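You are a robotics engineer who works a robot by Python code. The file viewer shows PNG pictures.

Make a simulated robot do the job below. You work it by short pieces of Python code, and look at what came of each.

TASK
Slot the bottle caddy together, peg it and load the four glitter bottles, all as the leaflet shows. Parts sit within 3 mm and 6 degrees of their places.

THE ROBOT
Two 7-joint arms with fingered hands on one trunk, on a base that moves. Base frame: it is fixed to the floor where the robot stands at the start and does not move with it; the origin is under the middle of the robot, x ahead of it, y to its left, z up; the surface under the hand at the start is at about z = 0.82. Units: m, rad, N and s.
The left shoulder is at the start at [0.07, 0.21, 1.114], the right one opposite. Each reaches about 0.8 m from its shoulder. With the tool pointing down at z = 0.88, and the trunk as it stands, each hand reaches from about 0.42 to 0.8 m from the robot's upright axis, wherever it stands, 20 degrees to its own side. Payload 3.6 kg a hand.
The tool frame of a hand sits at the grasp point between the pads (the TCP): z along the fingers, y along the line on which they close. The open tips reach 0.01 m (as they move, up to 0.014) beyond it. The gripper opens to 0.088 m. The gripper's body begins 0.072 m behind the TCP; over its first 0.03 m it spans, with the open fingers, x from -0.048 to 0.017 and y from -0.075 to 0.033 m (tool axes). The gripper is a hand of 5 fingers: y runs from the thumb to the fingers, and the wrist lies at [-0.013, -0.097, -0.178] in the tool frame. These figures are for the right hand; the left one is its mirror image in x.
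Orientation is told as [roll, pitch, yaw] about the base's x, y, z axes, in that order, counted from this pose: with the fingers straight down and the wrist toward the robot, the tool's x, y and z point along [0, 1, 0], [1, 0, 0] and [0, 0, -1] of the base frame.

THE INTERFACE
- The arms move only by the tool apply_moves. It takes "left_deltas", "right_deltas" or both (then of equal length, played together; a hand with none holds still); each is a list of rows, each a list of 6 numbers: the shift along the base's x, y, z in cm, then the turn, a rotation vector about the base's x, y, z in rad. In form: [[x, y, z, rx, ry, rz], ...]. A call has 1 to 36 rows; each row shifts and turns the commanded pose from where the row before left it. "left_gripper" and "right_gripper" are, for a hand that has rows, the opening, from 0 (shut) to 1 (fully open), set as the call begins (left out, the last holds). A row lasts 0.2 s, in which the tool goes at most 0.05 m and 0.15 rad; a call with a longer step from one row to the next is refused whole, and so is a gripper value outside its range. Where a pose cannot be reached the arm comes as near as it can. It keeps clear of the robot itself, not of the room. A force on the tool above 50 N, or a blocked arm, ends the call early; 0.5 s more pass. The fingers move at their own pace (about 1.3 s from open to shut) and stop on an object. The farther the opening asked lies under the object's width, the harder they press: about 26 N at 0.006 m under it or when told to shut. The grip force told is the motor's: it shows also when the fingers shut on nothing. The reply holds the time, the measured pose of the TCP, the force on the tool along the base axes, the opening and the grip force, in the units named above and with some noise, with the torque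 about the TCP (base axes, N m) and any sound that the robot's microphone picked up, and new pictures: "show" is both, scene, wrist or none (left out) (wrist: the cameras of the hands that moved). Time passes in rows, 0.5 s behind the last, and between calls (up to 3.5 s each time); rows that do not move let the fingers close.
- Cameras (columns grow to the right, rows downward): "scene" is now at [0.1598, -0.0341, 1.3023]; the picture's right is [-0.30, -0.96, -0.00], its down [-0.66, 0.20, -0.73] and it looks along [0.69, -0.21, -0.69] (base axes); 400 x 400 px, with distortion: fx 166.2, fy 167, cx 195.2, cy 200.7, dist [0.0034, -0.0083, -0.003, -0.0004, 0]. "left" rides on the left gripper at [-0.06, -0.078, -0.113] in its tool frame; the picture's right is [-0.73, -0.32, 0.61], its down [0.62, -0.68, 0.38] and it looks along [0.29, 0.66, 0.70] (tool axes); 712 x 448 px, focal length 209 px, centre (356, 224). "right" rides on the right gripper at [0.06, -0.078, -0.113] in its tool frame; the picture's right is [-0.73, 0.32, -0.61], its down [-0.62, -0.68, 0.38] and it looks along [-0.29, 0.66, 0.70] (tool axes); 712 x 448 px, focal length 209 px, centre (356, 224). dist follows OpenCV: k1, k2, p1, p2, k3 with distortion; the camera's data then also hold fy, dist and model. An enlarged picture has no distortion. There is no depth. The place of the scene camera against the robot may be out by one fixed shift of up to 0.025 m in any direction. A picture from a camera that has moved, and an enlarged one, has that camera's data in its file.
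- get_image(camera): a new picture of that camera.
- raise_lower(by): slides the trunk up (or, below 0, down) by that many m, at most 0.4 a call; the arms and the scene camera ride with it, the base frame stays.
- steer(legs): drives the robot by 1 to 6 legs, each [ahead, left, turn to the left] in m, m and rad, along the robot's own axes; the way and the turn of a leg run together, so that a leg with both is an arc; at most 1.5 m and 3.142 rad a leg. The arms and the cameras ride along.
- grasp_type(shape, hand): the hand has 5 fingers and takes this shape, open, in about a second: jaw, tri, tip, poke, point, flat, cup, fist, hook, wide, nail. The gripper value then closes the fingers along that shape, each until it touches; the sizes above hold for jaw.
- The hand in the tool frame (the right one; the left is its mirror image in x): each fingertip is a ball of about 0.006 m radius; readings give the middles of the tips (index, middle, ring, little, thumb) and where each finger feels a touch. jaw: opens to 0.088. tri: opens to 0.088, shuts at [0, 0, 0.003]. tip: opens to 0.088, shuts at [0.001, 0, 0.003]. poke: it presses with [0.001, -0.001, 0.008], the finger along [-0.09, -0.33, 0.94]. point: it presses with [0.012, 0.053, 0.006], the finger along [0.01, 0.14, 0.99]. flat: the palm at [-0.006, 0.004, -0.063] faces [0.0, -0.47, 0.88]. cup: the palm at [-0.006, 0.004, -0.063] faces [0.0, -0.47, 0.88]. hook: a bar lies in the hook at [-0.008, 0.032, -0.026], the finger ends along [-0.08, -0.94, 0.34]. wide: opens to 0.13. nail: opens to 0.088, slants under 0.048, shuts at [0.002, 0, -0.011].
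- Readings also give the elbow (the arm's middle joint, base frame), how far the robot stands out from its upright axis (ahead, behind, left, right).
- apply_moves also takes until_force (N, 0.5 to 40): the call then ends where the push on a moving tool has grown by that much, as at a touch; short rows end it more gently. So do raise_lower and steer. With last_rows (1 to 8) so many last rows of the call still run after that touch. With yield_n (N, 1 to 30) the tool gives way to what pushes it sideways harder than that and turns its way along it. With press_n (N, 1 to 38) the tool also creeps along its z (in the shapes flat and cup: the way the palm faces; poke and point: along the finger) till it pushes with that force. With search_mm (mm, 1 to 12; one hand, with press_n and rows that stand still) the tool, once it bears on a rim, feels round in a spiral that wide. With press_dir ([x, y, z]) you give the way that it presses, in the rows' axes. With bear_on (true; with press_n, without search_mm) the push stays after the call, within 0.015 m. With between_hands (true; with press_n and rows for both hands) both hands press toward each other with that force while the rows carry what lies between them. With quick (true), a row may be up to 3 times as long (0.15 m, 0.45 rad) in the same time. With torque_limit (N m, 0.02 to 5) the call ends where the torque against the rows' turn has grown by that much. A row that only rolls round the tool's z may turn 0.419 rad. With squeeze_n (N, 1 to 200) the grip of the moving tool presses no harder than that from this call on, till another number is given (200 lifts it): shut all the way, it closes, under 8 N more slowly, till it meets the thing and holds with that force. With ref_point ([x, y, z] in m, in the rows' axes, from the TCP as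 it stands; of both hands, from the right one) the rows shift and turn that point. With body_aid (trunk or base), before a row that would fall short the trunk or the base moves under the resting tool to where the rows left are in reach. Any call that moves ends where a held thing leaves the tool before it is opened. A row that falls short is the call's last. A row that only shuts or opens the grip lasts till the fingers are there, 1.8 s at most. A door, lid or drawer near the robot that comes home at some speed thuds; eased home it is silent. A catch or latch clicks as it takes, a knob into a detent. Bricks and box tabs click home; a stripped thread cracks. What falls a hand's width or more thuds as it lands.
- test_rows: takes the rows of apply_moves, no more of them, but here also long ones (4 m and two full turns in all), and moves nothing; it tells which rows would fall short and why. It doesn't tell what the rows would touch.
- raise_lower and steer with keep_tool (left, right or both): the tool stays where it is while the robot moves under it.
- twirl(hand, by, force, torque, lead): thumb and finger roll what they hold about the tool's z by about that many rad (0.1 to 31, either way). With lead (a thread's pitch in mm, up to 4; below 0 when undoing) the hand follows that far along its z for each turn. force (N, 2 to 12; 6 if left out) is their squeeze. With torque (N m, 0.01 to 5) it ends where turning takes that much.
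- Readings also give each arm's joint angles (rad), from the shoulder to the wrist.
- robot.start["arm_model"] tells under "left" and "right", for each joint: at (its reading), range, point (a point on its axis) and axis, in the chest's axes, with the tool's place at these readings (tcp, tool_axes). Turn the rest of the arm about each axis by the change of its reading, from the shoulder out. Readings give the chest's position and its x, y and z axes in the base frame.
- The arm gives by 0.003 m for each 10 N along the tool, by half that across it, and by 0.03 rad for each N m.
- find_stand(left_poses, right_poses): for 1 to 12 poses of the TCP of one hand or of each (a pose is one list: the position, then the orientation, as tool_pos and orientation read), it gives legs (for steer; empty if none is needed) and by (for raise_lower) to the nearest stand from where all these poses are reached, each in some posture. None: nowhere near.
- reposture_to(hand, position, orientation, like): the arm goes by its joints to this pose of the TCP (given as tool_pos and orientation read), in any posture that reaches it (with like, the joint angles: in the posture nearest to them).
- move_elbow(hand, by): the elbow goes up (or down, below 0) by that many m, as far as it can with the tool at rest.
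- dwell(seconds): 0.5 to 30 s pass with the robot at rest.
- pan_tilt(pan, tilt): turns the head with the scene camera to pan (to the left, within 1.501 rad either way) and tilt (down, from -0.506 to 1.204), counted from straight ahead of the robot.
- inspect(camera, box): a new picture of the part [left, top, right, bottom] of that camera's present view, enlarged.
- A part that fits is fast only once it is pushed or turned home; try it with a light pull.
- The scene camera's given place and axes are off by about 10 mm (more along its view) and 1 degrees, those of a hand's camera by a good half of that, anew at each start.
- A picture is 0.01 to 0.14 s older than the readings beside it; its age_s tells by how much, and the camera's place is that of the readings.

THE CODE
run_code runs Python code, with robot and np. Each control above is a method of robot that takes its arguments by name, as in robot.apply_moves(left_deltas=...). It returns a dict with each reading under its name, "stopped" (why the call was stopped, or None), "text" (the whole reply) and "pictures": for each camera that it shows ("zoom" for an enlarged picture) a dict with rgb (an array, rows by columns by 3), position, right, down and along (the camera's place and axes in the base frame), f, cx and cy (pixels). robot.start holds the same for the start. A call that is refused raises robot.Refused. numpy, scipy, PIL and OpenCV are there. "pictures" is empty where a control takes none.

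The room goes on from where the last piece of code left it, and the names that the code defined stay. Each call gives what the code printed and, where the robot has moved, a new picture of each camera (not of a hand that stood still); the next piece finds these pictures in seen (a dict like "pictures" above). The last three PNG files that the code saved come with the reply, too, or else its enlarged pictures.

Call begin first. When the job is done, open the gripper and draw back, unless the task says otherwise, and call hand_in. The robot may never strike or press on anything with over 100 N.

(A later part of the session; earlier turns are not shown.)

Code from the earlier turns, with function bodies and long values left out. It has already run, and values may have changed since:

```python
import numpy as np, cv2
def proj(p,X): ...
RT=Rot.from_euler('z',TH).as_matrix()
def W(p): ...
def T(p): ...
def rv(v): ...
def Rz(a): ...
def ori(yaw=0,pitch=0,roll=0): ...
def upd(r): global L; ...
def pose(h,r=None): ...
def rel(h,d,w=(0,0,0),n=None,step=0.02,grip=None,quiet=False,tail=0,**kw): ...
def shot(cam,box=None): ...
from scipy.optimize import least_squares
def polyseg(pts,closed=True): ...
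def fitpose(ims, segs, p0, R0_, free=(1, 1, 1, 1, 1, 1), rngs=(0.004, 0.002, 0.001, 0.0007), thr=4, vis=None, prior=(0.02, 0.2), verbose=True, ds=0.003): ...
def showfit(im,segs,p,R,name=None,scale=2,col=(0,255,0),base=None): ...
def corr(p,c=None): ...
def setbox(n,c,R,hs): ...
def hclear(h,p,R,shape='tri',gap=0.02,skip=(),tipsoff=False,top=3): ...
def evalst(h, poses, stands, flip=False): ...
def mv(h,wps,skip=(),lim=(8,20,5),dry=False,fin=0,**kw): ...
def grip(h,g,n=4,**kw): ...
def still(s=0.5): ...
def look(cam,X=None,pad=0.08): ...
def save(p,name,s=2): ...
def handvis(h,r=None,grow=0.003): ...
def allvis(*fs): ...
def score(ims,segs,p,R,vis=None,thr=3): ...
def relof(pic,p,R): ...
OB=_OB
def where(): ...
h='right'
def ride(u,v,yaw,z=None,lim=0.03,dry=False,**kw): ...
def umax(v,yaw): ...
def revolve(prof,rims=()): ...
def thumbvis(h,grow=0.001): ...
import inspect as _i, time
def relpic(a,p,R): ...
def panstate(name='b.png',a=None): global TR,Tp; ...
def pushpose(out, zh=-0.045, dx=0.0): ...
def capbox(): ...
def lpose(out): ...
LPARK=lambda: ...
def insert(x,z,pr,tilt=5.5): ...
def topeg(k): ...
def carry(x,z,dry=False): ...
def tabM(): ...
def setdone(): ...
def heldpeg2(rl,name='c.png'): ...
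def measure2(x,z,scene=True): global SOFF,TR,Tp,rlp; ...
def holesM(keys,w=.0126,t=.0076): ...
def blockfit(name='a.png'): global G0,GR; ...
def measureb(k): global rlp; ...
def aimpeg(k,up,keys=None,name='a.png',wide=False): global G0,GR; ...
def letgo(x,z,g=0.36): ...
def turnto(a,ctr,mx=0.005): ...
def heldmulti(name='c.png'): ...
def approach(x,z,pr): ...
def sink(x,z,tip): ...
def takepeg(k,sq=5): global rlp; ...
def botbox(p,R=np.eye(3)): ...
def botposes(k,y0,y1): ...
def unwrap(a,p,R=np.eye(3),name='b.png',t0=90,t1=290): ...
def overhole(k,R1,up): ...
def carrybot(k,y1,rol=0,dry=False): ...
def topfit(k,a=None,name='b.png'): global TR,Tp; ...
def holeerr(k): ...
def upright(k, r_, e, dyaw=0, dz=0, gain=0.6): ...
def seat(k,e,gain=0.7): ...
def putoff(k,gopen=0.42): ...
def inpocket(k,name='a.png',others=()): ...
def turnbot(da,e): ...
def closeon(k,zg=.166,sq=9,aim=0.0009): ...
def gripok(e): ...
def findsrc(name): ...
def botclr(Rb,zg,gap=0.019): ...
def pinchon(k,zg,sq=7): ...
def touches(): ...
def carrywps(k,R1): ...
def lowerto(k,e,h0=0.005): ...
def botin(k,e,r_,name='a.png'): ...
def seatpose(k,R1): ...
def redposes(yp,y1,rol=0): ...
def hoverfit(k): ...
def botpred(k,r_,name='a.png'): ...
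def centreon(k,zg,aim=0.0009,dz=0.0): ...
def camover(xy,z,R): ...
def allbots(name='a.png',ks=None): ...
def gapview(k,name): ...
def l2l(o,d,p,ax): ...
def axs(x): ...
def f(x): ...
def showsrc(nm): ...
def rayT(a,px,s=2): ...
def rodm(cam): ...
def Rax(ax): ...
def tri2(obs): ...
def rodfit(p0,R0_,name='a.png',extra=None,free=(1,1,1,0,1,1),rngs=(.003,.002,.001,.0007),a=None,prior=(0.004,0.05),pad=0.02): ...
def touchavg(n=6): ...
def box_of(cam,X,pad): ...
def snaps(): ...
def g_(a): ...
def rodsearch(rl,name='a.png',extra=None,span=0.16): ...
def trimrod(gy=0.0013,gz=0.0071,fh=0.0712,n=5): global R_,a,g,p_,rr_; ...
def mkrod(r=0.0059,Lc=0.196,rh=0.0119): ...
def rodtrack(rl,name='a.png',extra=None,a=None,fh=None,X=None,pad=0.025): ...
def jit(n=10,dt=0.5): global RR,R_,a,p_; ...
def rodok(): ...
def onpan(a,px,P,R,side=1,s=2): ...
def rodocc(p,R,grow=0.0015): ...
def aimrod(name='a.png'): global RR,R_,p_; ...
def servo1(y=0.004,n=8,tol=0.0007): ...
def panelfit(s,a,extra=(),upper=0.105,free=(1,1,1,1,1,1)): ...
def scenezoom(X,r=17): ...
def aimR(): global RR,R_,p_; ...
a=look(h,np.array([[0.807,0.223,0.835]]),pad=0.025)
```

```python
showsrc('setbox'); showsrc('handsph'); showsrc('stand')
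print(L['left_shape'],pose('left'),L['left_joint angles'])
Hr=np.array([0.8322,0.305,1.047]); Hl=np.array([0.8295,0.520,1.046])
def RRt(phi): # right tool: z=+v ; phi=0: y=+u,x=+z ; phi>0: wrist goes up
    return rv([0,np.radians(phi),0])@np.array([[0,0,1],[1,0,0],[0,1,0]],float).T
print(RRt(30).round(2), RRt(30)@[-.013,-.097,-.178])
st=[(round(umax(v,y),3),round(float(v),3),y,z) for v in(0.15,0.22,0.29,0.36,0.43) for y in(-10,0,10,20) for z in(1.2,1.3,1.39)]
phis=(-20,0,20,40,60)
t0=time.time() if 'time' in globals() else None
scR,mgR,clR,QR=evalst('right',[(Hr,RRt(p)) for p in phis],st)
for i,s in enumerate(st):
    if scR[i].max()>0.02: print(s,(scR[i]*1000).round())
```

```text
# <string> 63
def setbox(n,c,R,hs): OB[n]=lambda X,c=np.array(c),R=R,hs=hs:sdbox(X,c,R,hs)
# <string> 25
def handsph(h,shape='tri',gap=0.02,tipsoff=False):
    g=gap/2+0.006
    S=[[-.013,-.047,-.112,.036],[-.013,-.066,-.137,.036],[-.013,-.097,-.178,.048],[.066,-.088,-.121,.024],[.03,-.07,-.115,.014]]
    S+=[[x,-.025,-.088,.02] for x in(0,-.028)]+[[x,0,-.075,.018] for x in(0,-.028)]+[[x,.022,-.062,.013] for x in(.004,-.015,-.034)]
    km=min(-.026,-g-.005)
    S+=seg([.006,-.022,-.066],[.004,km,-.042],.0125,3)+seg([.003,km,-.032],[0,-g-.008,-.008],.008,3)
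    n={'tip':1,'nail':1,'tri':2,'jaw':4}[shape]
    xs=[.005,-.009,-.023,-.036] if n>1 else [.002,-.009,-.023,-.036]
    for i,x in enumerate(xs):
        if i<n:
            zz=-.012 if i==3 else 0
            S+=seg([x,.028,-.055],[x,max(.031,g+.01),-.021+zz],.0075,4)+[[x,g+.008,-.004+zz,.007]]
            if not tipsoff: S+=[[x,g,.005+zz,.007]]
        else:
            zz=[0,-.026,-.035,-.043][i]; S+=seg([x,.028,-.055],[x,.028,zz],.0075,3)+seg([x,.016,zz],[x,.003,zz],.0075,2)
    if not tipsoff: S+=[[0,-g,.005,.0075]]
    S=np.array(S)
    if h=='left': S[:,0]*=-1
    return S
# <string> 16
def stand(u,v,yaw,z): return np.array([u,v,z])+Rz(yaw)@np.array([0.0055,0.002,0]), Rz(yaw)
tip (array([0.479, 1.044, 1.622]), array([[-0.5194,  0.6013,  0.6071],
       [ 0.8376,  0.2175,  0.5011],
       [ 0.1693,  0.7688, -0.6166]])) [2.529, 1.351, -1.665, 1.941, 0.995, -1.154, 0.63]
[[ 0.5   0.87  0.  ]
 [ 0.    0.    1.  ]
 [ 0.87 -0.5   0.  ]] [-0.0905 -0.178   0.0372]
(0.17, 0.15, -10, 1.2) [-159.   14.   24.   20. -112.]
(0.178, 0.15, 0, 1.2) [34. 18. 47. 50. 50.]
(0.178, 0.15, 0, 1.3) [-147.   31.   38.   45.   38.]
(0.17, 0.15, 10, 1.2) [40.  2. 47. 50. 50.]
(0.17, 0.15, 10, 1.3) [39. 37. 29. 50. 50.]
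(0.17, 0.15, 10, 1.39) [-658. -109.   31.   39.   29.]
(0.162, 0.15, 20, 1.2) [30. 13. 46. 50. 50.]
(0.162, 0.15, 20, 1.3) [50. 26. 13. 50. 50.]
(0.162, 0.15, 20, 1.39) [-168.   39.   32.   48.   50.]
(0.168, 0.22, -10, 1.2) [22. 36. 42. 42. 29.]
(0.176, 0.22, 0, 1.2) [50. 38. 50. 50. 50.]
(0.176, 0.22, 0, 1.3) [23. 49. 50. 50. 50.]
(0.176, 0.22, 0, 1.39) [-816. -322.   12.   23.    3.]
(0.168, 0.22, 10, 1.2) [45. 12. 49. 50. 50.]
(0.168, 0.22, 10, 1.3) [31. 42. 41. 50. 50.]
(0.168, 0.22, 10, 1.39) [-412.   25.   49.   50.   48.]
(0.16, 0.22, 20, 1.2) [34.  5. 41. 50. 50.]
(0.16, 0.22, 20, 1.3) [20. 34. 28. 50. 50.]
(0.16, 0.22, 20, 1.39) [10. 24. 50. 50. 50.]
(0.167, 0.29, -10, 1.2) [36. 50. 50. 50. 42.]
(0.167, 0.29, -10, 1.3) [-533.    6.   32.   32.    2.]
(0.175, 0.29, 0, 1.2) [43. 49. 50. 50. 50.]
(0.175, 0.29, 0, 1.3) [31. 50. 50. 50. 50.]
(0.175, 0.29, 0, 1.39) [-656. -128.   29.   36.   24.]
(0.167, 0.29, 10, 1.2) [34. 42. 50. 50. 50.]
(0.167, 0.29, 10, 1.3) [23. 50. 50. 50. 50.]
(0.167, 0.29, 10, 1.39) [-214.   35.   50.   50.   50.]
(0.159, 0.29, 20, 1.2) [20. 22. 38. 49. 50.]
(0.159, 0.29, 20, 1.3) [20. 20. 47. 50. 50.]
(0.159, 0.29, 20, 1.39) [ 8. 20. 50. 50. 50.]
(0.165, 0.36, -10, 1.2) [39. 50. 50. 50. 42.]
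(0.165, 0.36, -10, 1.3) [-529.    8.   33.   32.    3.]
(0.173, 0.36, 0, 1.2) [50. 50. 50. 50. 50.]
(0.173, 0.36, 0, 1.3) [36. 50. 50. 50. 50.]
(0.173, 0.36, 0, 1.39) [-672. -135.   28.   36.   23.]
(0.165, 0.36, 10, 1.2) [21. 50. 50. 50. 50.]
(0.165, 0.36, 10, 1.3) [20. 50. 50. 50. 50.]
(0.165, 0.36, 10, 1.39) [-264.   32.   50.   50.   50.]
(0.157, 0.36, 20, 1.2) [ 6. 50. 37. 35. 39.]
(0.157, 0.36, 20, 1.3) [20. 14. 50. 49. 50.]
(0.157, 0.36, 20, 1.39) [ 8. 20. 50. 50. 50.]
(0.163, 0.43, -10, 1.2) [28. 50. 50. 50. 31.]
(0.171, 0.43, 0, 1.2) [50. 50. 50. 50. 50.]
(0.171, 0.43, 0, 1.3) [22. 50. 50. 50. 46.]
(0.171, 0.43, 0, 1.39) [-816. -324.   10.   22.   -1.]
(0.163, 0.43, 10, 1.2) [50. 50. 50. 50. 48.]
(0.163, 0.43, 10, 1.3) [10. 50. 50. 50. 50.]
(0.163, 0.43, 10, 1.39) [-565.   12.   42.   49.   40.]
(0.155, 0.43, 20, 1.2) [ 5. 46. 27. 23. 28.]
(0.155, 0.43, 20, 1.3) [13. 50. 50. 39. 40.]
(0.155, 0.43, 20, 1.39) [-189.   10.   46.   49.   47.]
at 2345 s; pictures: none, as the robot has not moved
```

```python
def RLt(al,be,psi): # z: toward -v, turned al toward +u, tilted be down; psi=0: wrist (-y) toward robot, psi=90: wrist up
    R0_=np.array([[0,0,-1],[1,0,0],[0,-1,0]],float).T
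    R0_[:,0]=np.cross(R0_[:,1],R0_[:,2])
    return Rz(al)@rv([np.radians(be),0,0])@rv([0,np.radians(psi),0])@R0_
print(RLt(0,30,0).round(2), RLt(0,0,60)@[.013,-.097,-.178])
cands=[(al,be,psi) for al in(0,15) for be in(0,15,30,45) for psi in(0,25,50,75)]
ok=[]
for c in cands:
    R=RLt(*c); hc=hclear('left',Hl+[0,0.008,0],R,'tip',0.0,tipsoff=True)[0]
    if hc[0]>10: ok.append(c)
    print(c,hc,(Hl+R@[.013,-.097,-.178]).round(2))
stL=[(round(umax(v,y),3),round(float(v),3),y,z) for v in(0.29,0.36,0.43) for y in(-10,0,10) for z in(1.25,1.32,1.39)]
scL,mgL,clL,QL=evalst('left',[(Hl+[0,0.008,0],RLt(*c)) for c in ok],stL)
for i,s in enumerate(stL):
    o=np.argsort(-scL[i])[:5]; print(s,[(ok[j],round(scL[i,j]*1000)) for j in o])
```

```text
[[ 0.    1.    0.  ]
 [ 0.5   0.   -0.87]
 [-0.87  0.   -0.5 ]] [-0.0598  0.178   0.0775]
(0, 0, 0) (20, 'EL', 22) [0.73 0.7  1.03]
(0, 0, 25) (20, 'EL', 22) [0.74 0.7  1.08]
(0, 0, 50) (20, 'EL', 22) [0.76 0.7  1.11]
(0, 0, 75) (21, 'EL', 22) [0.79 0.7  1.14]
(0, 15, 0) (20, 'EL', 22) [0.73 0.7  1.08]
(0, 15, 25) (21, 'EL', 22) [0.74 0.68 1.12]
(0, 15, 50) (21, 'EL', 17) [0.76 0.67 1.16]
(0, 15, 75) (20, 'EL', 17) [0.79 0.67 1.18]
(0, 30, 0) (19, 'EL', 22) [0.73 0.68 1.12]
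(0, 30, 25) (20, 'EL', 17) [0.74 0.66 1.16]
(0, 30, 50) (17, 'EL', 17) [0.76 0.64 1.19]
(0, 30, 75) (16, 'EL', 17) [0.79 0.63 1.21]
(0, 45, 0) (18, 'EL', 22) [0.73 0.66 1.16]
(0, 45, 25) (17, 'EL', 17) [0.74 0.63 1.19]
(0, 45, 50) (14, 'EL', 17) [0.76 0.6  1.22]
(0, 45, 75) (12, 'EL', 17) [0.79 0.58 1.24]
(15, 0, 0) (11, 'leaf', 2) [0.69 0.67 1.03]
(15, 0, 25) (-3, 'leaf', 2) [0.69 0.67 1.08]
(15, 0, 50) (21, 'EL', 17) [0.71 0.67 1.11]
(15, 0, 75) (22, 'EL', 22) [0.75 0.68 1.14]
(15, 15, 0) (-6, 'leaf', 2) [0.69 0.66 1.08]
(15, 15, 25) (16, 'leaf', 2) [0.7  0.65 1.12]
(15, 15, 50) (18, 'EL', 17) [0.72 0.65 1.16]
(15, 15, 75) (19, 'EL', 17) [0.75 0.65 1.18]
(15, 30, 0) (16, 'leaf', 2) [0.69 0.65 1.12]
(15, 30, 25) (16, 'EL', 17) [0.7  0.63 1.16]
(15, 30, 50) (15, 'EL', 17) [0.73 0.62 1.19]
(15, 30, 75) (15, 'EL', 17) [0.76 0.62 1.21]
(15, 45, 0) (18, 'EL', 17) [0.7  0.63 1.16]
(15, 45, 25) (14, 'EL', 17) [0.71 0.6  1.19]
(15, 45, 50) (12, 'EL', 17) [0.74 0.58 1.22]
(15, 45, 75) (11, 'EL', 17) [0.78 0.57 1.24]
(0.167, 0.29, -10, 1.25) [((15, 30, 75), 39), ((0, 30, 50), 38), ((0, 45, 50), 38), ((15, 15, 75), 37), ((15, 45, 50), 35)]
(0.167, 0.29, -10, 1.32) [((0, 15, 50), 43), ((0, 30, 75), 43), ((15, 30, 75), 43), ((0, 30, 50), 42), ((0, 45, 50), 41)]
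(0.167, 0.29, -10, 1.39) [((0, 30, 50), 50), ((0, 15, 50), 50), ((0, 30, 25), 50), ((15, 30, 75), 50), ((15, 45, 75), 50)]
(0.175, 0.29, 0, 1.25) [((15, 30, 50), 50), ((15, 45, 25), 50), ((0, 45, 25), 50), ((0, 30, 25), 50), ((0, 30, 50), 50)]
(0.175, 0.29, 0, 1.32) [((15, 45, 25), 50), ((0, 45, 25), 50), ((0, 30, 25), 50), ((15, 30, 50), 50), ((0, 30, 50), 50)]
(0.175, 0.29, 0, 1.39) [((15, 30, 50), 50), ((15, 45, 25), 50), ((15, 45, 50), 50), ((0, 45, 50), 50), ((0, 45, 25), 50)]
(0.167, 0.29, 10, 1.25) [((15, 45, 25), 50), ((0, 45, 25), 50), ((15, 30, 50), 50), ((0, 45, 0), 50), ((15, 45, 50), 50)]
(0.167, 0.29, 10, 1.32) [((15, 45, 25), 50), ((15, 30, 50), 50), ((0, 45, 25), 50), ((15, 45, 50), 50), ((15, 15, 50), 49)]
(0.167, 0.29, 10, 1.39) [((15, 45, 25), 50), ((15, 45, 50), 50), ((15, 45, 0), 49), ((15, 30, 25), 48), ((15, 30, 50), 46)]
(0.165, 0.36, -10, 1.25) [((0, 45, 50), 50), ((15, 45, 50), 47), ((15, 30, 75), 47), ((0, 45, 25), 44), ((0, 30, 50), 44)]
(0.165, 0.36, -10, 1.32) [((15, 45, 50), 50), ((0, 45, 50), 50), ((15, 30, 75), 50), ((0, 15, 50), 48), ((0, 45, 25), 48)]
(0.165, 0.36, -10, 1.39) [((15, 30, 50), 50), ((15, 45, 25), 50), ((0, 30, 50), 50), ((15, 45, 50), 50), ((0, 45, 50), 50)]
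(0.173, 0.36, 0, 1.25) [((15, 45, 25), 50), ((0, 45, 25), 50), ((0, 30, 50), 50), ((15, 30, 50), 50), ((0, 15, 50), 50)]
(0.173, 0.36, 0, 1.32) [((0, 45, 25), 50), ((15, 30, 50), 50), ((15, 45, 25), 50), ((0, 45, 50), 50), ((0, 30, 50), 50)]
(0.173, 0.36, 0, 1.39) [((15, 45, 50), 50), ((0, 45, 50), 50), ((0, 30, 50), 50), ((15, 45, 25), 50), ((15, 30, 50), 50)]
(0.165, 0.36, 10, 1.25) [((15, 45, 25), 50), ((15, 30, 50), 50), ((0, 45, 25), 50), ((0, 45, 0), 50), ((0, 30, 50), 50)]
(0.165, 0.36, 10, 1.32) [((15, 45, 25), 50), ((0, 45, 25), 50), ((15, 30, 50), 50), ((0, 45, 0), 50), ((15, 45, 50), 50)]
(0.165, 0.36, 10, 1.39) [((15, 30, 50), 50), ((15, 45, 25), 50), ((15, 45, 50), 50), ((15, 30, 25), 48), ((15, 45, 0), 48)]
(0.163, 0.43, -10, 1.25) [((0, 30, 50), 50), ((0, 45, 25), 50), ((15, 30, 50), 50), ((15, 15, 75), 50), ((15, 45, 25), 50)]
(0.163, 0.43, -10, 1.32) [((0, 45, 25), 50), ((15, 45, 25), 50), ((15, 15, 75), 50), ((0, 45, 50), 50), ((15, 45, 50), 50)]
(0.163, 0.43, -10, 1.39) [((0, 30, 50), 50), ((15, 45, 25), 50), ((15, 45, 50), 50), ((15, 30, 50), 50), ((0, 45, 25), 50)]
(0.171, 0.43, 0, 1.25) [((0, 45, 25), 50), ((15, 30, 50), 50), ((0, 30, 50), 50), ((15, 45, 25), 50), ((15, 15, 75), 50)]
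(0.171, 0.43, 0, 1.32) [((0, 45, 25), 50), ((15, 45, 25), 50), ((0, 30, 50), 50), ((0, 45, 50), 50), ((15, 15, 75), 50)]
(0.171, 0.43, 0, 1.39) [((15, 45, 25), 50), ((15, 30, 50), 50), ((0, 30, 50), 50), ((0, 45, 25), 50), ((15, 45, 50), 50)]
(0.163, 0.43, 10, 1.25) [((15, 45, 25), 50), ((15, 30, 50), 50), ((0, 45, 25), 50), ((0, 30, 50), 50), ((0, 30, 25), 50)]
(0.163, 0.43, 10, 1.32) [((15, 45, 25), 50), ((15, 30, 50), 50), ((0, 45, 25), 50), ((15, 45, 50), 50), ((0, 30, 25), 50)]
(0.163, 0.43, 10, 1.39) [((15, 45, 25), 50), ((15, 30, 50), 50), ((15, 45, 0), 48), ((15, 45, 50), 48), ((15, 15, 50), 48)]
at 2345 s; pictures: none, as the robot has not moved
```

```python
setbox('rod',[0.831,0.401,1.046],np.eye(3),np.array([0.007,0.101,0.007])); setbox('head',[0.8295,0.511,1.046],np.eye(3),np.array([0.012,0.009,0.012]))
Cp=np.array([0.807,0.223,0.8247])
ps=[(Cp+[0,0,0.02],ori(y,0,0)) for y in(0,20,40)]+[(Cp+[0,0,0.07],ori(20,0,0))]
for p,R in ps: print(hclear(h,p,R,'tri',0.04,skip=('cap',)))
st=[(round(umax(v,y),3),v,y,z) for v,y in((0.36,0),(0.29,0),(0.29,10),(0.22,10),(0.22,20)) for z in(1.15,1.22,1.29)]
sc,mg,cl,Q=evalst(h,ps,st)
for i,s in enumerate(st): print(s,(sc[i]*1000).round(),Q[i,1].round(2))
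print(L['right_joint angles'])
```

```text
[(1, 'tray', 40), (30, 'ER', 3), (47, 'caddy', 3)]
[(1, 'tray', 40), (57, 'tab2R', 9), (60, 'tab3R', 9)]
[(1, 'tray', 40), (51, 'tab2R', 9), (55, 'tab3R', 9)]
[(51, 'tray', 40), (57, 'tab3R', 21), (58, 'tab2R', 21)]
(0.173, 0.36, 0, 1.15) [50. 50. 50. 50.] [ 1.28  0.64 -1.54  1.42  1.01 -0.84  0.61]
(0.173, 0.36, 0, 1.22) [50. 50. 50. 50.] [ 1.07  0.57 -1.4   1.28  0.88 -0.77  0.53]
(0.173, 0.36, 0, 1.29) [50. 50. 50. 50.] [ 0.99  0.47 -1.44  1.06  0.87 -0.6   0.48]
(0.175, 0.29, 0, 1.15) [49. 50. 50. 50.] [ 1.44  0.46 -1.79  1.38  1.02 -0.78  0.85]
(0.175, 0.29, 0, 1.22) [50. 50. 50. 50.] [ 1.09  0.41 -1.43  1.24  0.78 -0.83  0.67]
(0.175, 0.29, 0, 1.29) [50. 50. 50. 50.] [ 1.    0.32 -1.46  1.01  0.75 -0.66  0.63]
(0.167, 0.29, 10, 1.15) [48. 50. 50. 50.] [ 1.44  0.73 -1.79  1.54  0.95 -0.8   0.94]
(0.167, 0.29, 10, 1.22) [50. 50. 50. 50.] [ 1.04  0.67 -1.38  1.41  0.74 -0.84  0.77]
(0.167, 0.29, 10, 1.29) [50. 50. 50. 50.] [ 0.94  0.58 -1.4   1.2   0.68 -0.69  0.76]
(0.168, 0.22, 10, 1.15) [46. 50. 50. 50.] [ 1.44  0.55 -1.78  1.45  0.92 -0.87  1.04]
(0.168, 0.22, 10, 1.22) [50. 50. 50. 50.] [ 1.07  0.49 -1.41  1.32  0.68 -0.9   0.86]
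(0.168, 0.22, 10, 1.29) [50. 50. 50. 50.] [ 0.97  0.4  -1.43  1.1   0.62 -0.74  0.85]
(0.16, 0.22, 20, 1.15) [42. 50. 50. 50.] [ 1.44  0.82 -1.79  1.6   0.86 -0.88  1.11]
(0.16, 0.22, 20, 1.22) [49. 50. 50. 50.] [ 1.01  0.75 -1.36  1.47  0.66 -0.91  0.96]
(0.16, 0.22, 20, 1.29) [50. 50. 50. 50.] [ 0.91  0.66 -1.38  1.28  0.57 -0.75  0.97]
[1.389, 1.059, -1.616, 1.637, 0.866, -1.037, 1.157]
at 2345 s; pictures: none, as the robot has not moved
```

```python
mv(h,(np.array([0.80,0.36,1.15]),ori(10,0,0)))
ride(0.171,0.35,0,1.26)
print(where(),pose(h)[0],pose('left')[0])
```

```text
check {'hand': (60, 'rod', 23), 'arm': (190, 'leaf'), 'held': (999,), 'margin': 0.39, 'err': 0.0002, 'q': array([ 1.44,  1.21, -1.6 ,  1.8 ,  0.97, -1.01,  0.97])} 
t=2346.2 stop=None baseT=(0.155,0.495,20.5) chest_z=1.3907
 right: p=[0.7999 0.3596 1.1503] ypr=[10.   0.2 -0.2] F=[0.2 0.5 0.7] M=[-0.04  0.01 -0.03] gap=0.0227 gf=0.0 el=[0.515 0.11  1.371] q=[ 1.43  1.21 -1.59  1.8   0.97 -1.01  0.96]
  | stops so far: 1
  arm clear (210, 'leaf')
ride ((0.07241004837313147, 'ER'), ('t', 'r', 'z'))
t=2352.4 stop=None baseT=(0.171,0.352,-0.1) chest_z=1.2594
 right: p=[ 0.7264 -0.0032  1.0207] ypr=[-10.4   0.2  -0.1] F=[ 0.3  0.1 -0.7] M=[ 0.03 -0.01  0.  ] gap=0.0227 gf=0.1 el=[ 0.372 -0.133  1.243] q=[ 1.42  1.21 -1.58  1.8   0.97 -1.02  0.96]
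  | stops so far: 1
(np.float64(0.17052212886104293), np.float64(0.35191772272606264), np.float64(-0.05729577951308237)) [ 0.7264 -0.0032  1.0207] [0.6664 0.7502 1.4923]
at 2352 s; pictures: scene, right, left
```

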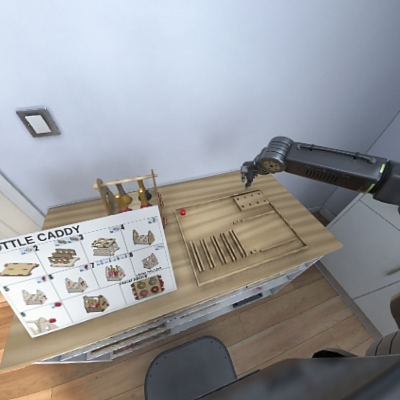

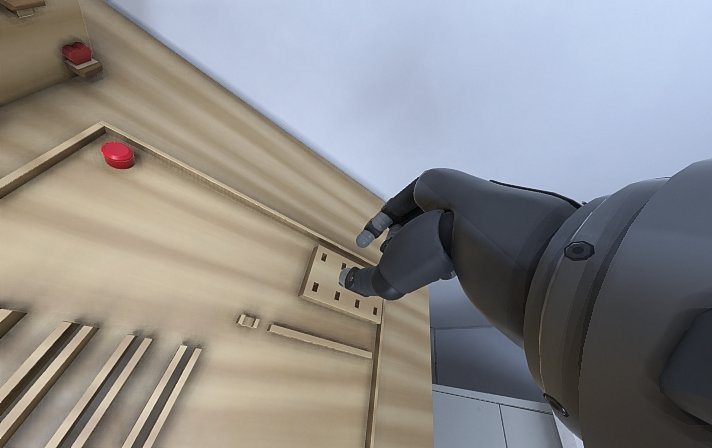

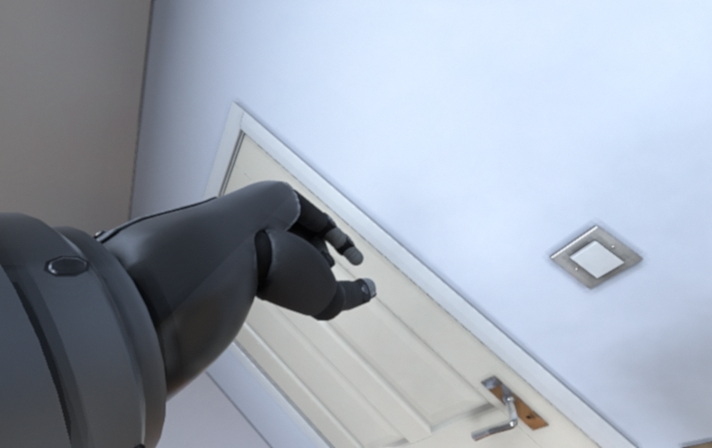

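```python
upd(robot.pan_tilt(pan=0.0,tilt=0.6))
upd(robot.grasp_type(shape='tri',hand=h)); grip(h,0.45,n=3,quiet=True)
mv(h,(np.array([0.80,0.12,0.90]),ori(0,0,0)))
still(0.6); A1=look(h,Cp[None]+[0,0,0.012],pad=0.025); save(A1,'a.png')
mv(h,(np.array([0.807,0.223,0.90]),ori(20,0,0)),skip=())
still(0.6); A2=look(h,Cp[None]+[0,0,0.012],pad=0.025); save(A2,'b.png')
showsrc('revolve'); showsrc('tri2'); showsrc('rayT')
```

```text
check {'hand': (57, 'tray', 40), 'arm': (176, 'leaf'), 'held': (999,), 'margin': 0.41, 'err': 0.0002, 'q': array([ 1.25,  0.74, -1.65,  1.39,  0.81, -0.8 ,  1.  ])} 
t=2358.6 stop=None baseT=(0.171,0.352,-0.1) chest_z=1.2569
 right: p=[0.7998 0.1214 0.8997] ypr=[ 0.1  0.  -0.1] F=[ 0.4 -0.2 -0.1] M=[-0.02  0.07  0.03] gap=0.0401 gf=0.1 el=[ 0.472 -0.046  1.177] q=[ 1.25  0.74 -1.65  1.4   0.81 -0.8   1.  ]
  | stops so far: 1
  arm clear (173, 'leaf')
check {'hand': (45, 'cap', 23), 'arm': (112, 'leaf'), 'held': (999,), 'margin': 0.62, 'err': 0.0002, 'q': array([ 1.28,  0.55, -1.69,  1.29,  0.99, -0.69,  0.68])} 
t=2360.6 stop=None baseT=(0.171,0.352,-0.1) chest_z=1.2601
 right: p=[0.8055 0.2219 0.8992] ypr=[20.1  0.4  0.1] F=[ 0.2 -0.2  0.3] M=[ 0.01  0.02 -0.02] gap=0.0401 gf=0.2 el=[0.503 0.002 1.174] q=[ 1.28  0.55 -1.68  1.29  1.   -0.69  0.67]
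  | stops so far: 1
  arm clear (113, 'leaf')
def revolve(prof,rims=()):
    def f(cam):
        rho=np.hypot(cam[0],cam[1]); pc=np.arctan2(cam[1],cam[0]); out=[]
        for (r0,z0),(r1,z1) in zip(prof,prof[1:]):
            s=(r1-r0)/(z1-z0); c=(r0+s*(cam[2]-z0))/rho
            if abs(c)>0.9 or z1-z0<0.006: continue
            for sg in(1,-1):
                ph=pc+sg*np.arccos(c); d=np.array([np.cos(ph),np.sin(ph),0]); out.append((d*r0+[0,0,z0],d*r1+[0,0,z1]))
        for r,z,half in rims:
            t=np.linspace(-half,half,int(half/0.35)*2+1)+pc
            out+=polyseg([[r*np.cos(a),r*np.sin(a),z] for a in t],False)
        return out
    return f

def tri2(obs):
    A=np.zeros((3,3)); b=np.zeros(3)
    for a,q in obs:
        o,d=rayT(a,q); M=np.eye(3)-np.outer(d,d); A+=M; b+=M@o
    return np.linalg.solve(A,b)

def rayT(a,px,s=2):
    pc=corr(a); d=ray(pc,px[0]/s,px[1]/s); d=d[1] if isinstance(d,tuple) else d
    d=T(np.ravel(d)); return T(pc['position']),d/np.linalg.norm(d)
at 2361 s; pictures: scene, right, a.png, b.png
```

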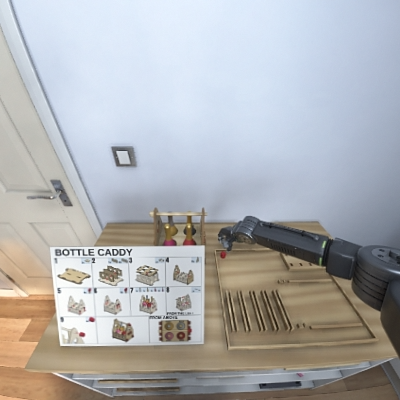

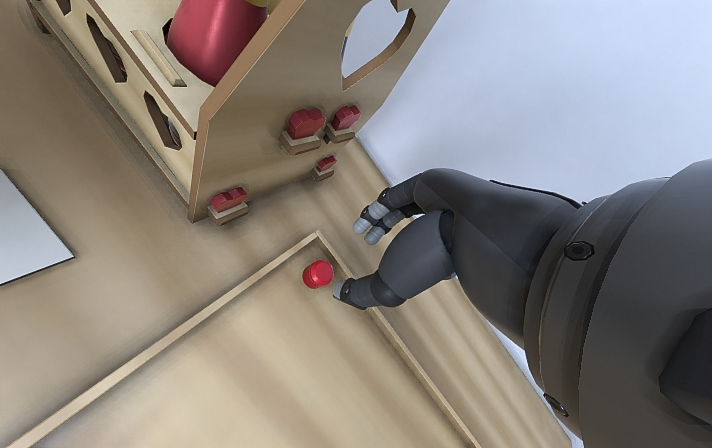

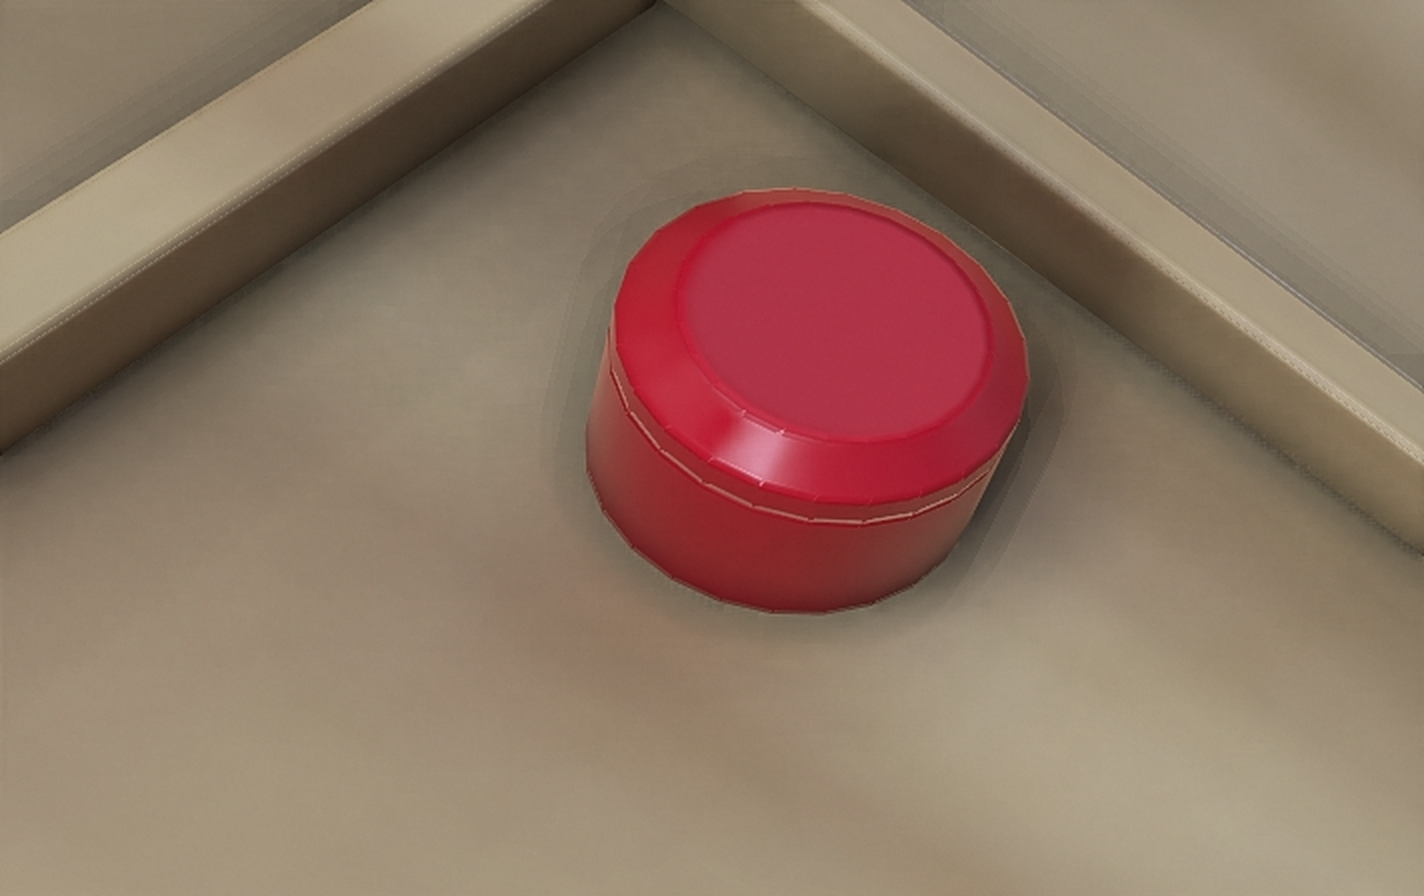

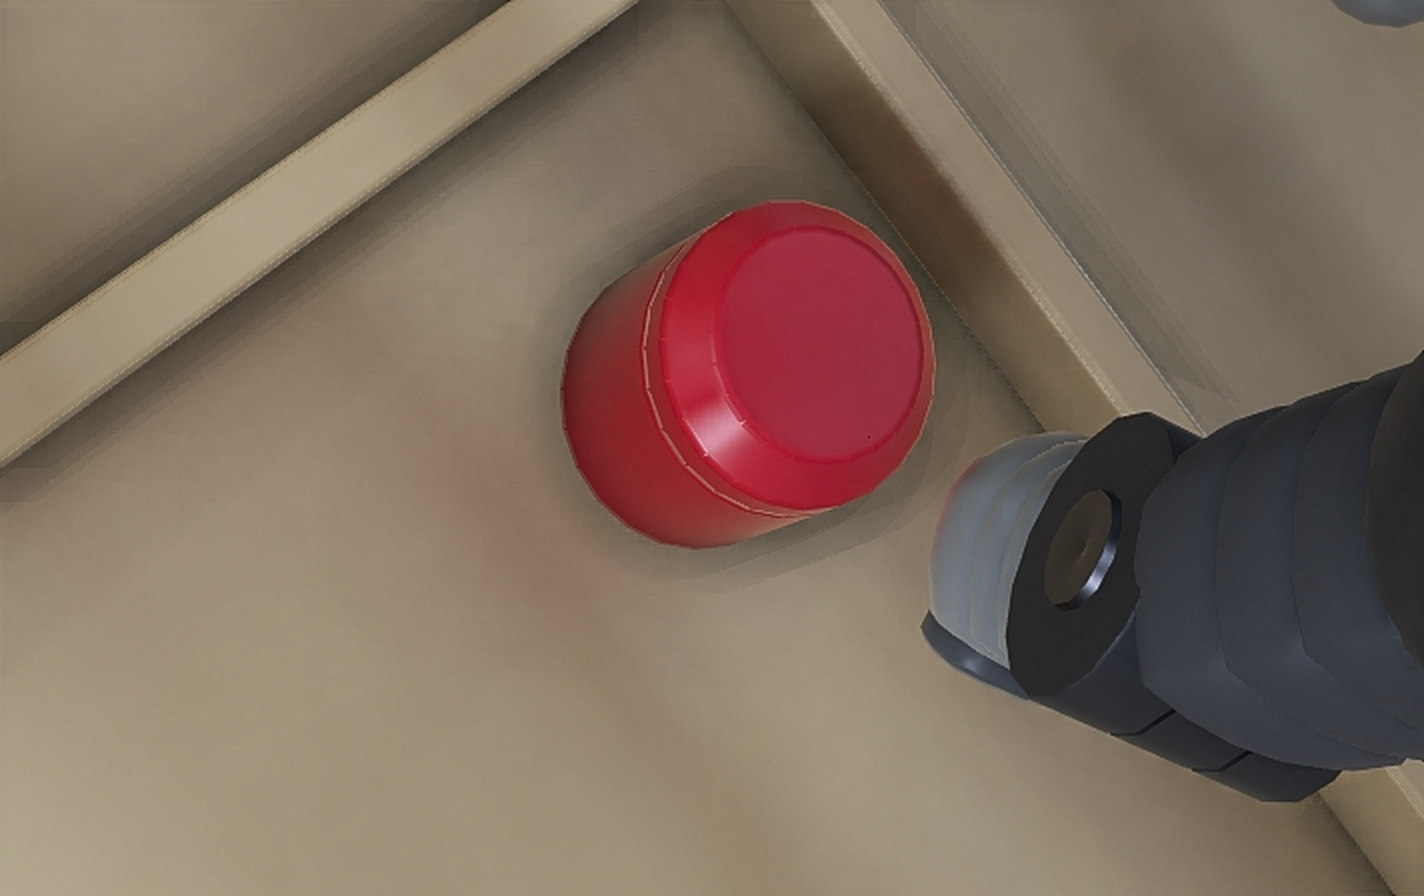

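```python
import cv2
from scipy.spatial import ConvexHull
def redcontour(a,X):
    im=a['rgb'].astype(float); r,g,b=im[...,0],im[...,1],im[...,2]
    s=(r-g)/(r+g+10); m=(s>0.30).astype(np.uint8)
    n,lab=cv2.connectedComponents(m); q=proj(corr(a),W(X))[0]
    ys,xs=np.nonzero(m); i=np.argmin(np.hypot(xs-q[0],ys-q[1])); m=(lab==lab[ys[i],xs[i]]).astype(np.uint8)
    S=4; big=cv2.resize(s.astype(np.float32),None,fx=S,fy=S,interpolation=cv2.INTER_LINEAR); mb=cv2.resize(cv2.dilate(m,np.ones((5,5),np.uint8)),None,fx=S,fy=S,interpolation=cv2.INTER_NEAREST)
    c=max(cv2.findContours(((big>0.30)&(mb>0)).astype(np.uint8),cv2.RETR_EXTERNAL,cv2.CHAIN_APPROX_NONE)[0],key=len)[:,0,:]
    return ((c+0.5)/S-0.5)[::12]
def cappts(R,H,c=0.003):
    t=np.linspace(0,2*np.pi,48,endpoint=False); return np.vstack([np.c_[r*np.cos(t),r*np.sin(t),0*t+z] for r,z in((R,0),(R,H-c),(R-c,H))])
def hulld(a,X,C):
    pc=corr(a); q=proj(pc,X@RT.T); E=ConvexHull(q).equations; d=(C@E[:,:2].T+E[:,2]).max(1)
    return d*np.linalg.norm(X.mean(0)-T(pc['position']))/pc['f']*1000
Cs=[redcontour(a,Cp+[0,0,0.015]) for a in(A1,A2)]
def f(x): return np.concatenate([hulld(a,x[:3]+cappts(x[3],x[4],x[5]),C) for a,C in zip((A1,A2),Cs)])
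s=least_squares(f,[0.807,0.223,0.8247,0.012,0.022,0.003],loss='cauchy',f_scale=0.2,x_scale=1e-3); print(s.x.round(5),np.median(np.abs(s.fun)))
capx=s.x
for a,C in zip((A1,A2),Cs):
    s=least_squares(lambda x:hulld(a,np.r_[x[:2],capx[2]]+cappts(*x[2:]),C),np.r_[capx[:2],capx[3:]],loss='cauchy',f_scale=0.2,x_scale=1e-3); print(s.x.round(5),np.median(np.abs(s.fun)))
print((np.array(L[h+'_fingertips'])*1000).round(1))
```

```text
[0.8079 0.2239 0.8224 0.0114 0.0325 0.0135] 0.46212770195289055
[0.8081 0.2239 0.0115 0.0324 0.0138] 0.19089702423208968
[0.8069 0.224  0.0115 0.0323 0.0137] 0.10571456919418905
[[  7.   26.3   3.5]
 [ -7.5  26.6   3.5]
 [-20.8  -4.4 -46.8]
 [-29.9  -7.2 -52.1]
 [  0.2 -27.1   3.5]]
at 2361 s; pictures: none, as the robot has not moved
```

```python
CR,CH=0.0116,0.0218
def CAPM(cam):
    out=revolve([(CR,0.001),(CR,CH-0.004)])(cam); pc=np.arctan2(cam[1],cam[0])
    circ=lambda r,z,t:polyseg([[r*np.cos(a),r*np.sin(a),z] for a in t],False)
    out+=circ(CR,0,np.linspace(-1.3,1.3,11)+pc)
    if cam[2]>CH+0.02: out+=circ(CR,CH-0.003,np.linspace(-1.3,1.3,11)+pc+np.pi)+circ(CR-0.003,CH,np.linspace(0,2*np.pi,25))
    return out
def capfit(a,p0,R0_,free=(1,1,1,0,0,0),name='a.png',prior=(0.004,0.1),vis=None):
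    vis=vis or allvis(handvis(h),thumbvis(h))
    p,R=fitpose([a],CAPM,p0,R0_,free=free,vis=vis,thr=3,ds=0.0008,rngs=(.002,.0015,.001,.0006),prior=prior,verbose=False); sc=score([a],CAPM,p,R,vis,3)
    if name: showfit(a,CAPM,p,R,name)
    rl=relof(a,p,R); print('  cap',sc,p.round(4),'axis',R[:,2].round(3),'| tool: mouth',(rl[0]*1000).round(1),'axis',rl[1][:,2].round(3)); return p,R,rl
for a in(A1,A2): cp,cR,_=capfit(a,np.array([0.8075,0.224,0.8224]),np.eye(3))
grip(h,0.36,n=3,quiet=True)
mv(h,(np.array([0.8072,0.224,0.862]),ori(40,0,0)),lim=(4,20,5),skip=('cap',))
still(0.6); a=look(h,Cp[None]+[0,0,0.012],pad=0.03); cp,cR,rl=capfit(a,cp,cR)
print((np.array(L[h+'_fingertips'])*1000).round(1))
```

```text
cap (12, 12) [0.8057 0.2228 0.8275] axis [0. 0. 1.] | tool: mouth [101.2   5.8  71.3] axis [-0.002 -0.    -1.   ]
  cap (47, 54) [0.8052 0.2245 0.8251] axis [0. 0. 1.] | tool: mouth [ 1.   0.7 74.8] axis [ 0.001 -0.007 -1.   ]
check {'hand': (19, 'tray', 40), 'arm': (117, 'leaf'), 'held': (999,), 'margin': 0.75, 'err': 0.0, 'q': array([ 1.2 ,  0.49, -1.65,  1.06,  1.5 , -0.55, -0.15])} 
t=2363.7 stop=None baseT=(0.171,0.352,-0.1) chest_z=1.2601
 right: p=[0.8072 0.2243 0.8635] ypr=[40.2 -0.2  0.1] F=[-0.2 -0.3 -0.7] M=[-0.01  0.04  0.01] gap=0.0322 gf=0.0 el=[0.5   0.023 1.152] q=[ 1.19  0.5  -1.64  1.06  1.5  -0.55 -0.17]
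  | stops so far: 1
  arm clear (125, 'rod')
  cap (31, 37) [0.807  0.2241 0.8241] axis [0. 0. 1.] | tool: mouth [ 0.9 -1.1 39.1] axis [-0.     0.003 -1.   ]
[[  6.7  22.7   2.8]
 [ -8.1  22.1   2.7]
 [-21.8  -5.6 -46.1]
 [-29.9  -7.2 -52.1]
 [  0.4 -23.6   2. ]]
at 2364 s; pictures: scene, right, a.png
```

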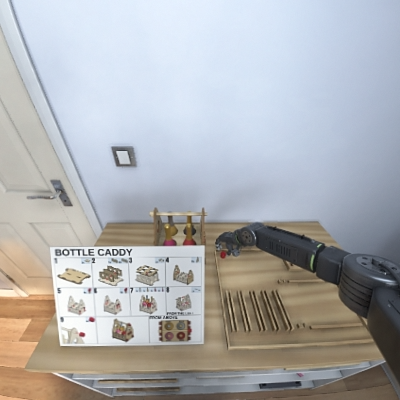

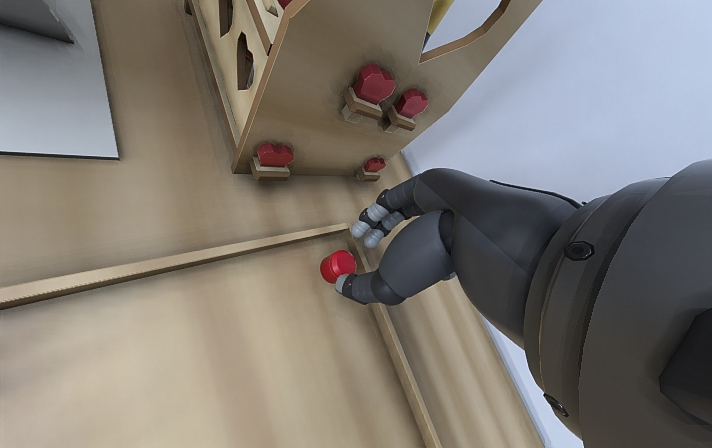

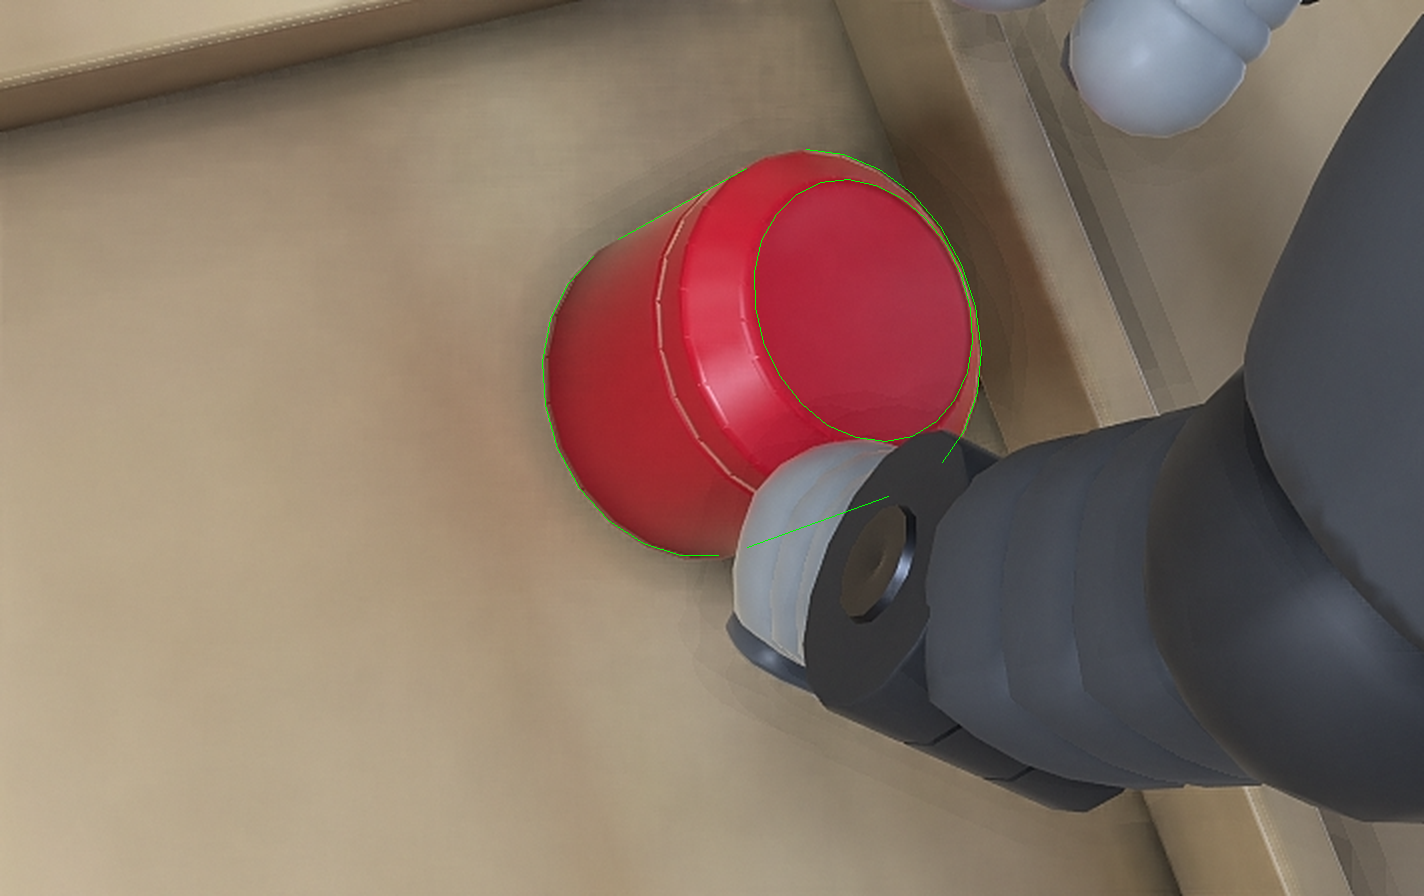

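```python
Rh=pose(h)[1]
r=rel(h,Rh@[0.001,0,0.0238],n=10,tail=3,until_force=1.5)
a=look(h,cp[None]+[0,0,0.012],pad=0.03); cp,cR,rl=capfit(a,cp,cR,name=None); print(touches())
if not r['stopped']:
    r=grip(h,0.0,n=8,squeeze_n=3)
    touchavg(4)
    a=look(h,cp[None]+[0,0,0.012],pad=0.03); cp,cR,rl=capfit(a,cp,cR)
```

```text
t=2366.7 stop=stopped in row 10 (right hand): the force on the tool changed by as much as was asked; the commanded pose now lies on the row's line, as far along as the tool got baseT=(0.170,0.352,-0.1) chest_z=1.2601
 right: p=[0.8082 0.2246 0.8461] ypr=[40.2 -0.3  0.1] F=[-1.  -0.4  0.7] M=[ 0.04 -0.    0.02] gap=0.0321 gf=0.1 el=[0.503 0.03  1.142] q=[ 1.16  0.47 -1.62  1.    1.52 -0.53 -0.22]
  | right_touch: [-, [-0.0102, 0.0224, 0.0078], -, -, -]
  | stops so far: 1
  | stopped in row 10 (right hand): the force on the tool changed by as much as was asked; the commanded pose now lies on the row's line, as far along as the tool got
  cap (26, 33) [0.8068 0.225  0.8225] axis [0. 0. 1.] | tool: mouth [-0.4 -1.  23.7] axis [ 0.     0.006 -1.   ]
[None, [-0.0102, 0.0224, 0.0078], None, None, None]
at 2367 s; pictures: scene, right, 3758_zoom.png
```

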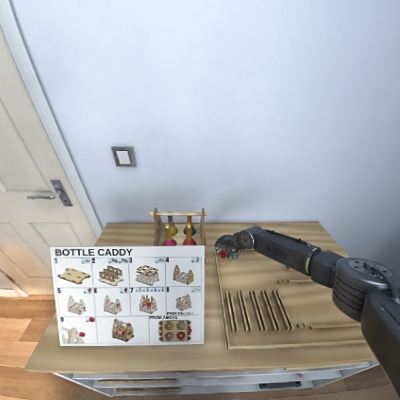

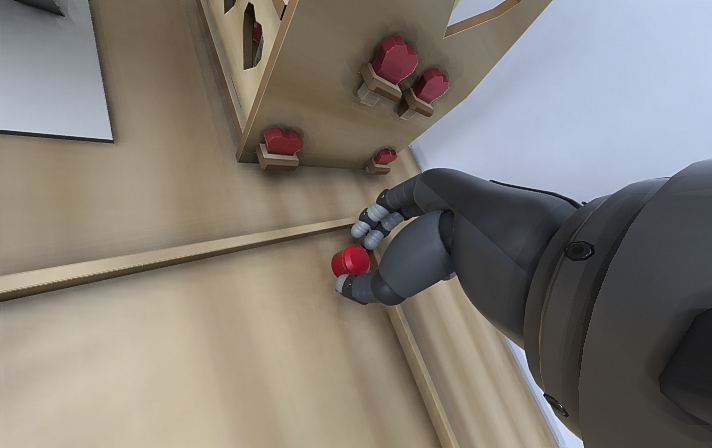

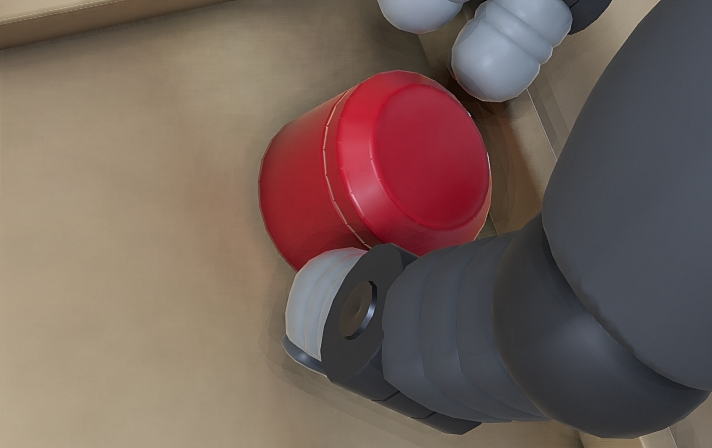

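```python
r=rel(h,[0,0,0.006],n=3,tail=2)
def onz(a,px,z):
    o,d=rayT(a,px); return o+d*(z-o[2])/d[2]
for nm,a,pxs in (('A1 floor left rim',A1,[(0,455),(330,222),(655,3)]),('A1 floor back rim',A1,[(700,30),(1100,325),(1423,550)])):
    print(nm,[onz(a,p,0.8235).round(4) for p in pxs])
print('left rim top inner',[onz(A2,p,0.837).round(4) for p in[(0,467),(640,0)]])
print('back rim top inner',[onz(A2,p,0.837).round(4) for p in[(812,0),(1118,412)]])
```

```text
t=2367.8 stop=None baseT=(0.171,0.352,-0.1) chest_z=1.2601
 right: p=[0.8074 0.2249 0.8519] ypr=[40.1 -0.3 -0. ] F=[0.  0.4 0.2] M=[ 0.03 -0.03 -0.04] gap=0.0321 gf=0.1 el=[0.499 0.026 1.147] q=[ 1.17  0.48 -1.63  1.03  1.5  -0.54 -0.19]
  | left_mean force: [-0.08, -0.17, 0.06]
  | right_mean force: [0.09, -0.12, -0.29]
  | stops so far: 1
A1 floor left rim [array([0.7788, 0.2524, 0.8235]), array([0.803 , 0.2532, 0.8235]), array([0.8316, 0.2536, 0.8235])]
A1 floor back rim [array([0.832 , 0.2504, 0.8235]), array([0.8325, 0.2167, 0.8235]), array([0.8339, 0.1873, 0.8235])]
left rim top inner [array([0.7577, 0.2522, 0.837 ]), array([0.8157, 0.2533, 0.837 ])]
back rim top inner [array([0.8292, 0.2451, 0.837 ]), array([0.83  , 0.2013, 0.837 ])]
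at 2368 s; pictures: scene, right
```

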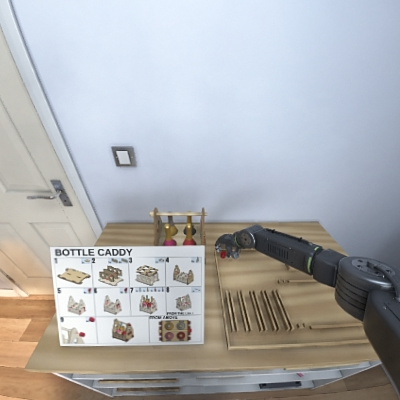

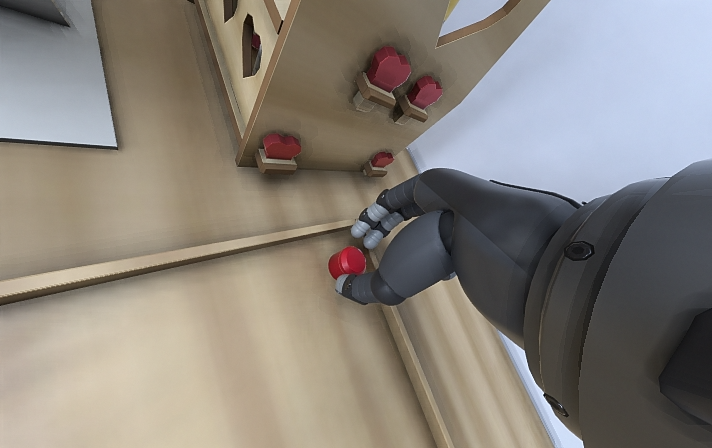

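```python
mv(h,(np.array([0.807,0.2247,0.860]),ori(40,0,0)),lim=(0,20,5),skip=('cap',))
mv(h,(np.array([0.807,0.2247,0.860]),ori(66,0,0)),lim=(0,20,5),skip=('cap',),grip=0.32)
still(0.6); a=look(h,cp[None]+[0,0,0.012],pad=0.03); cp,cR,rl=capfit(a,cp,cR)
print((np.array(L[h+'_fingertips'])*1000).round(1))
```

```text
check {'hand': (17, 'tray', 40), 'arm': (124, 'rod'), 'held': (999,), 'margin': 0.86, 'err': 0.0001, 'q': array([ 1.19,  0.49, -1.63,  1.05,  1.49, -0.55, -0.16])} 
t=2368.5 stop=None baseT=(0.171,0.352,-0.1) chest_z=1.2601
 right: p=[0.8069 0.2251 0.8599] ypr=[40.1 -0.3 -0. ] F=[-0.2 -0.4 -0.8] M=[-0.01 -0.03 -0.03] gap=0.0321 gf=0.1 el=[0.501 0.024 1.15 ] q=[ 1.18  0.49 -1.63  1.05  1.49 -0.55 -0.17]
  | stops so far: 1
  arm clear (124, 'rod')
check {'hand': (16, 'tray', 40), 'arm': (125, 'rod'), 'held': (999,), 'margin': 0.54, 'err': 0.0, 'q': array([ 1.12,  0.35, -1.39,  0.69,  1.89, -0.87, -1.1 ])} 
t=2369.9 stop=None baseT=(0.171,0.352,-0.1) chest_z=1.2601
 right: p=[0.806  0.2246 0.859 ] ypr=[66.   0.6 -0.1] F=[0.  0.9 0.2] M=[-0.03  0.02  0.01] gap=0.0267 gf=0.0 el=[0.51  0.065 1.135] q=[ 1.12  0.35 -1.38  0.7   1.85 -0.88 -1.08]
  | stops so far: 1
  arm clear (127, 'rod')
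  cap (29, 33) [0.807  0.2238 0.8235] axis [0. 0. 1.] | tool: mouth [ 0.1 -0.6 36.9] axis [-0.    -0.011 -1.   ]
[[  7.3  20.2   4.3]
 [ -6.8  20.6   3.4]
 [-21.8  -5.6 -46.1]
 [-31.   -6.9 -52.2]
 [  0.  -22.5   2.7]]
at 2371 s; pictures: scene, right, a.png
```

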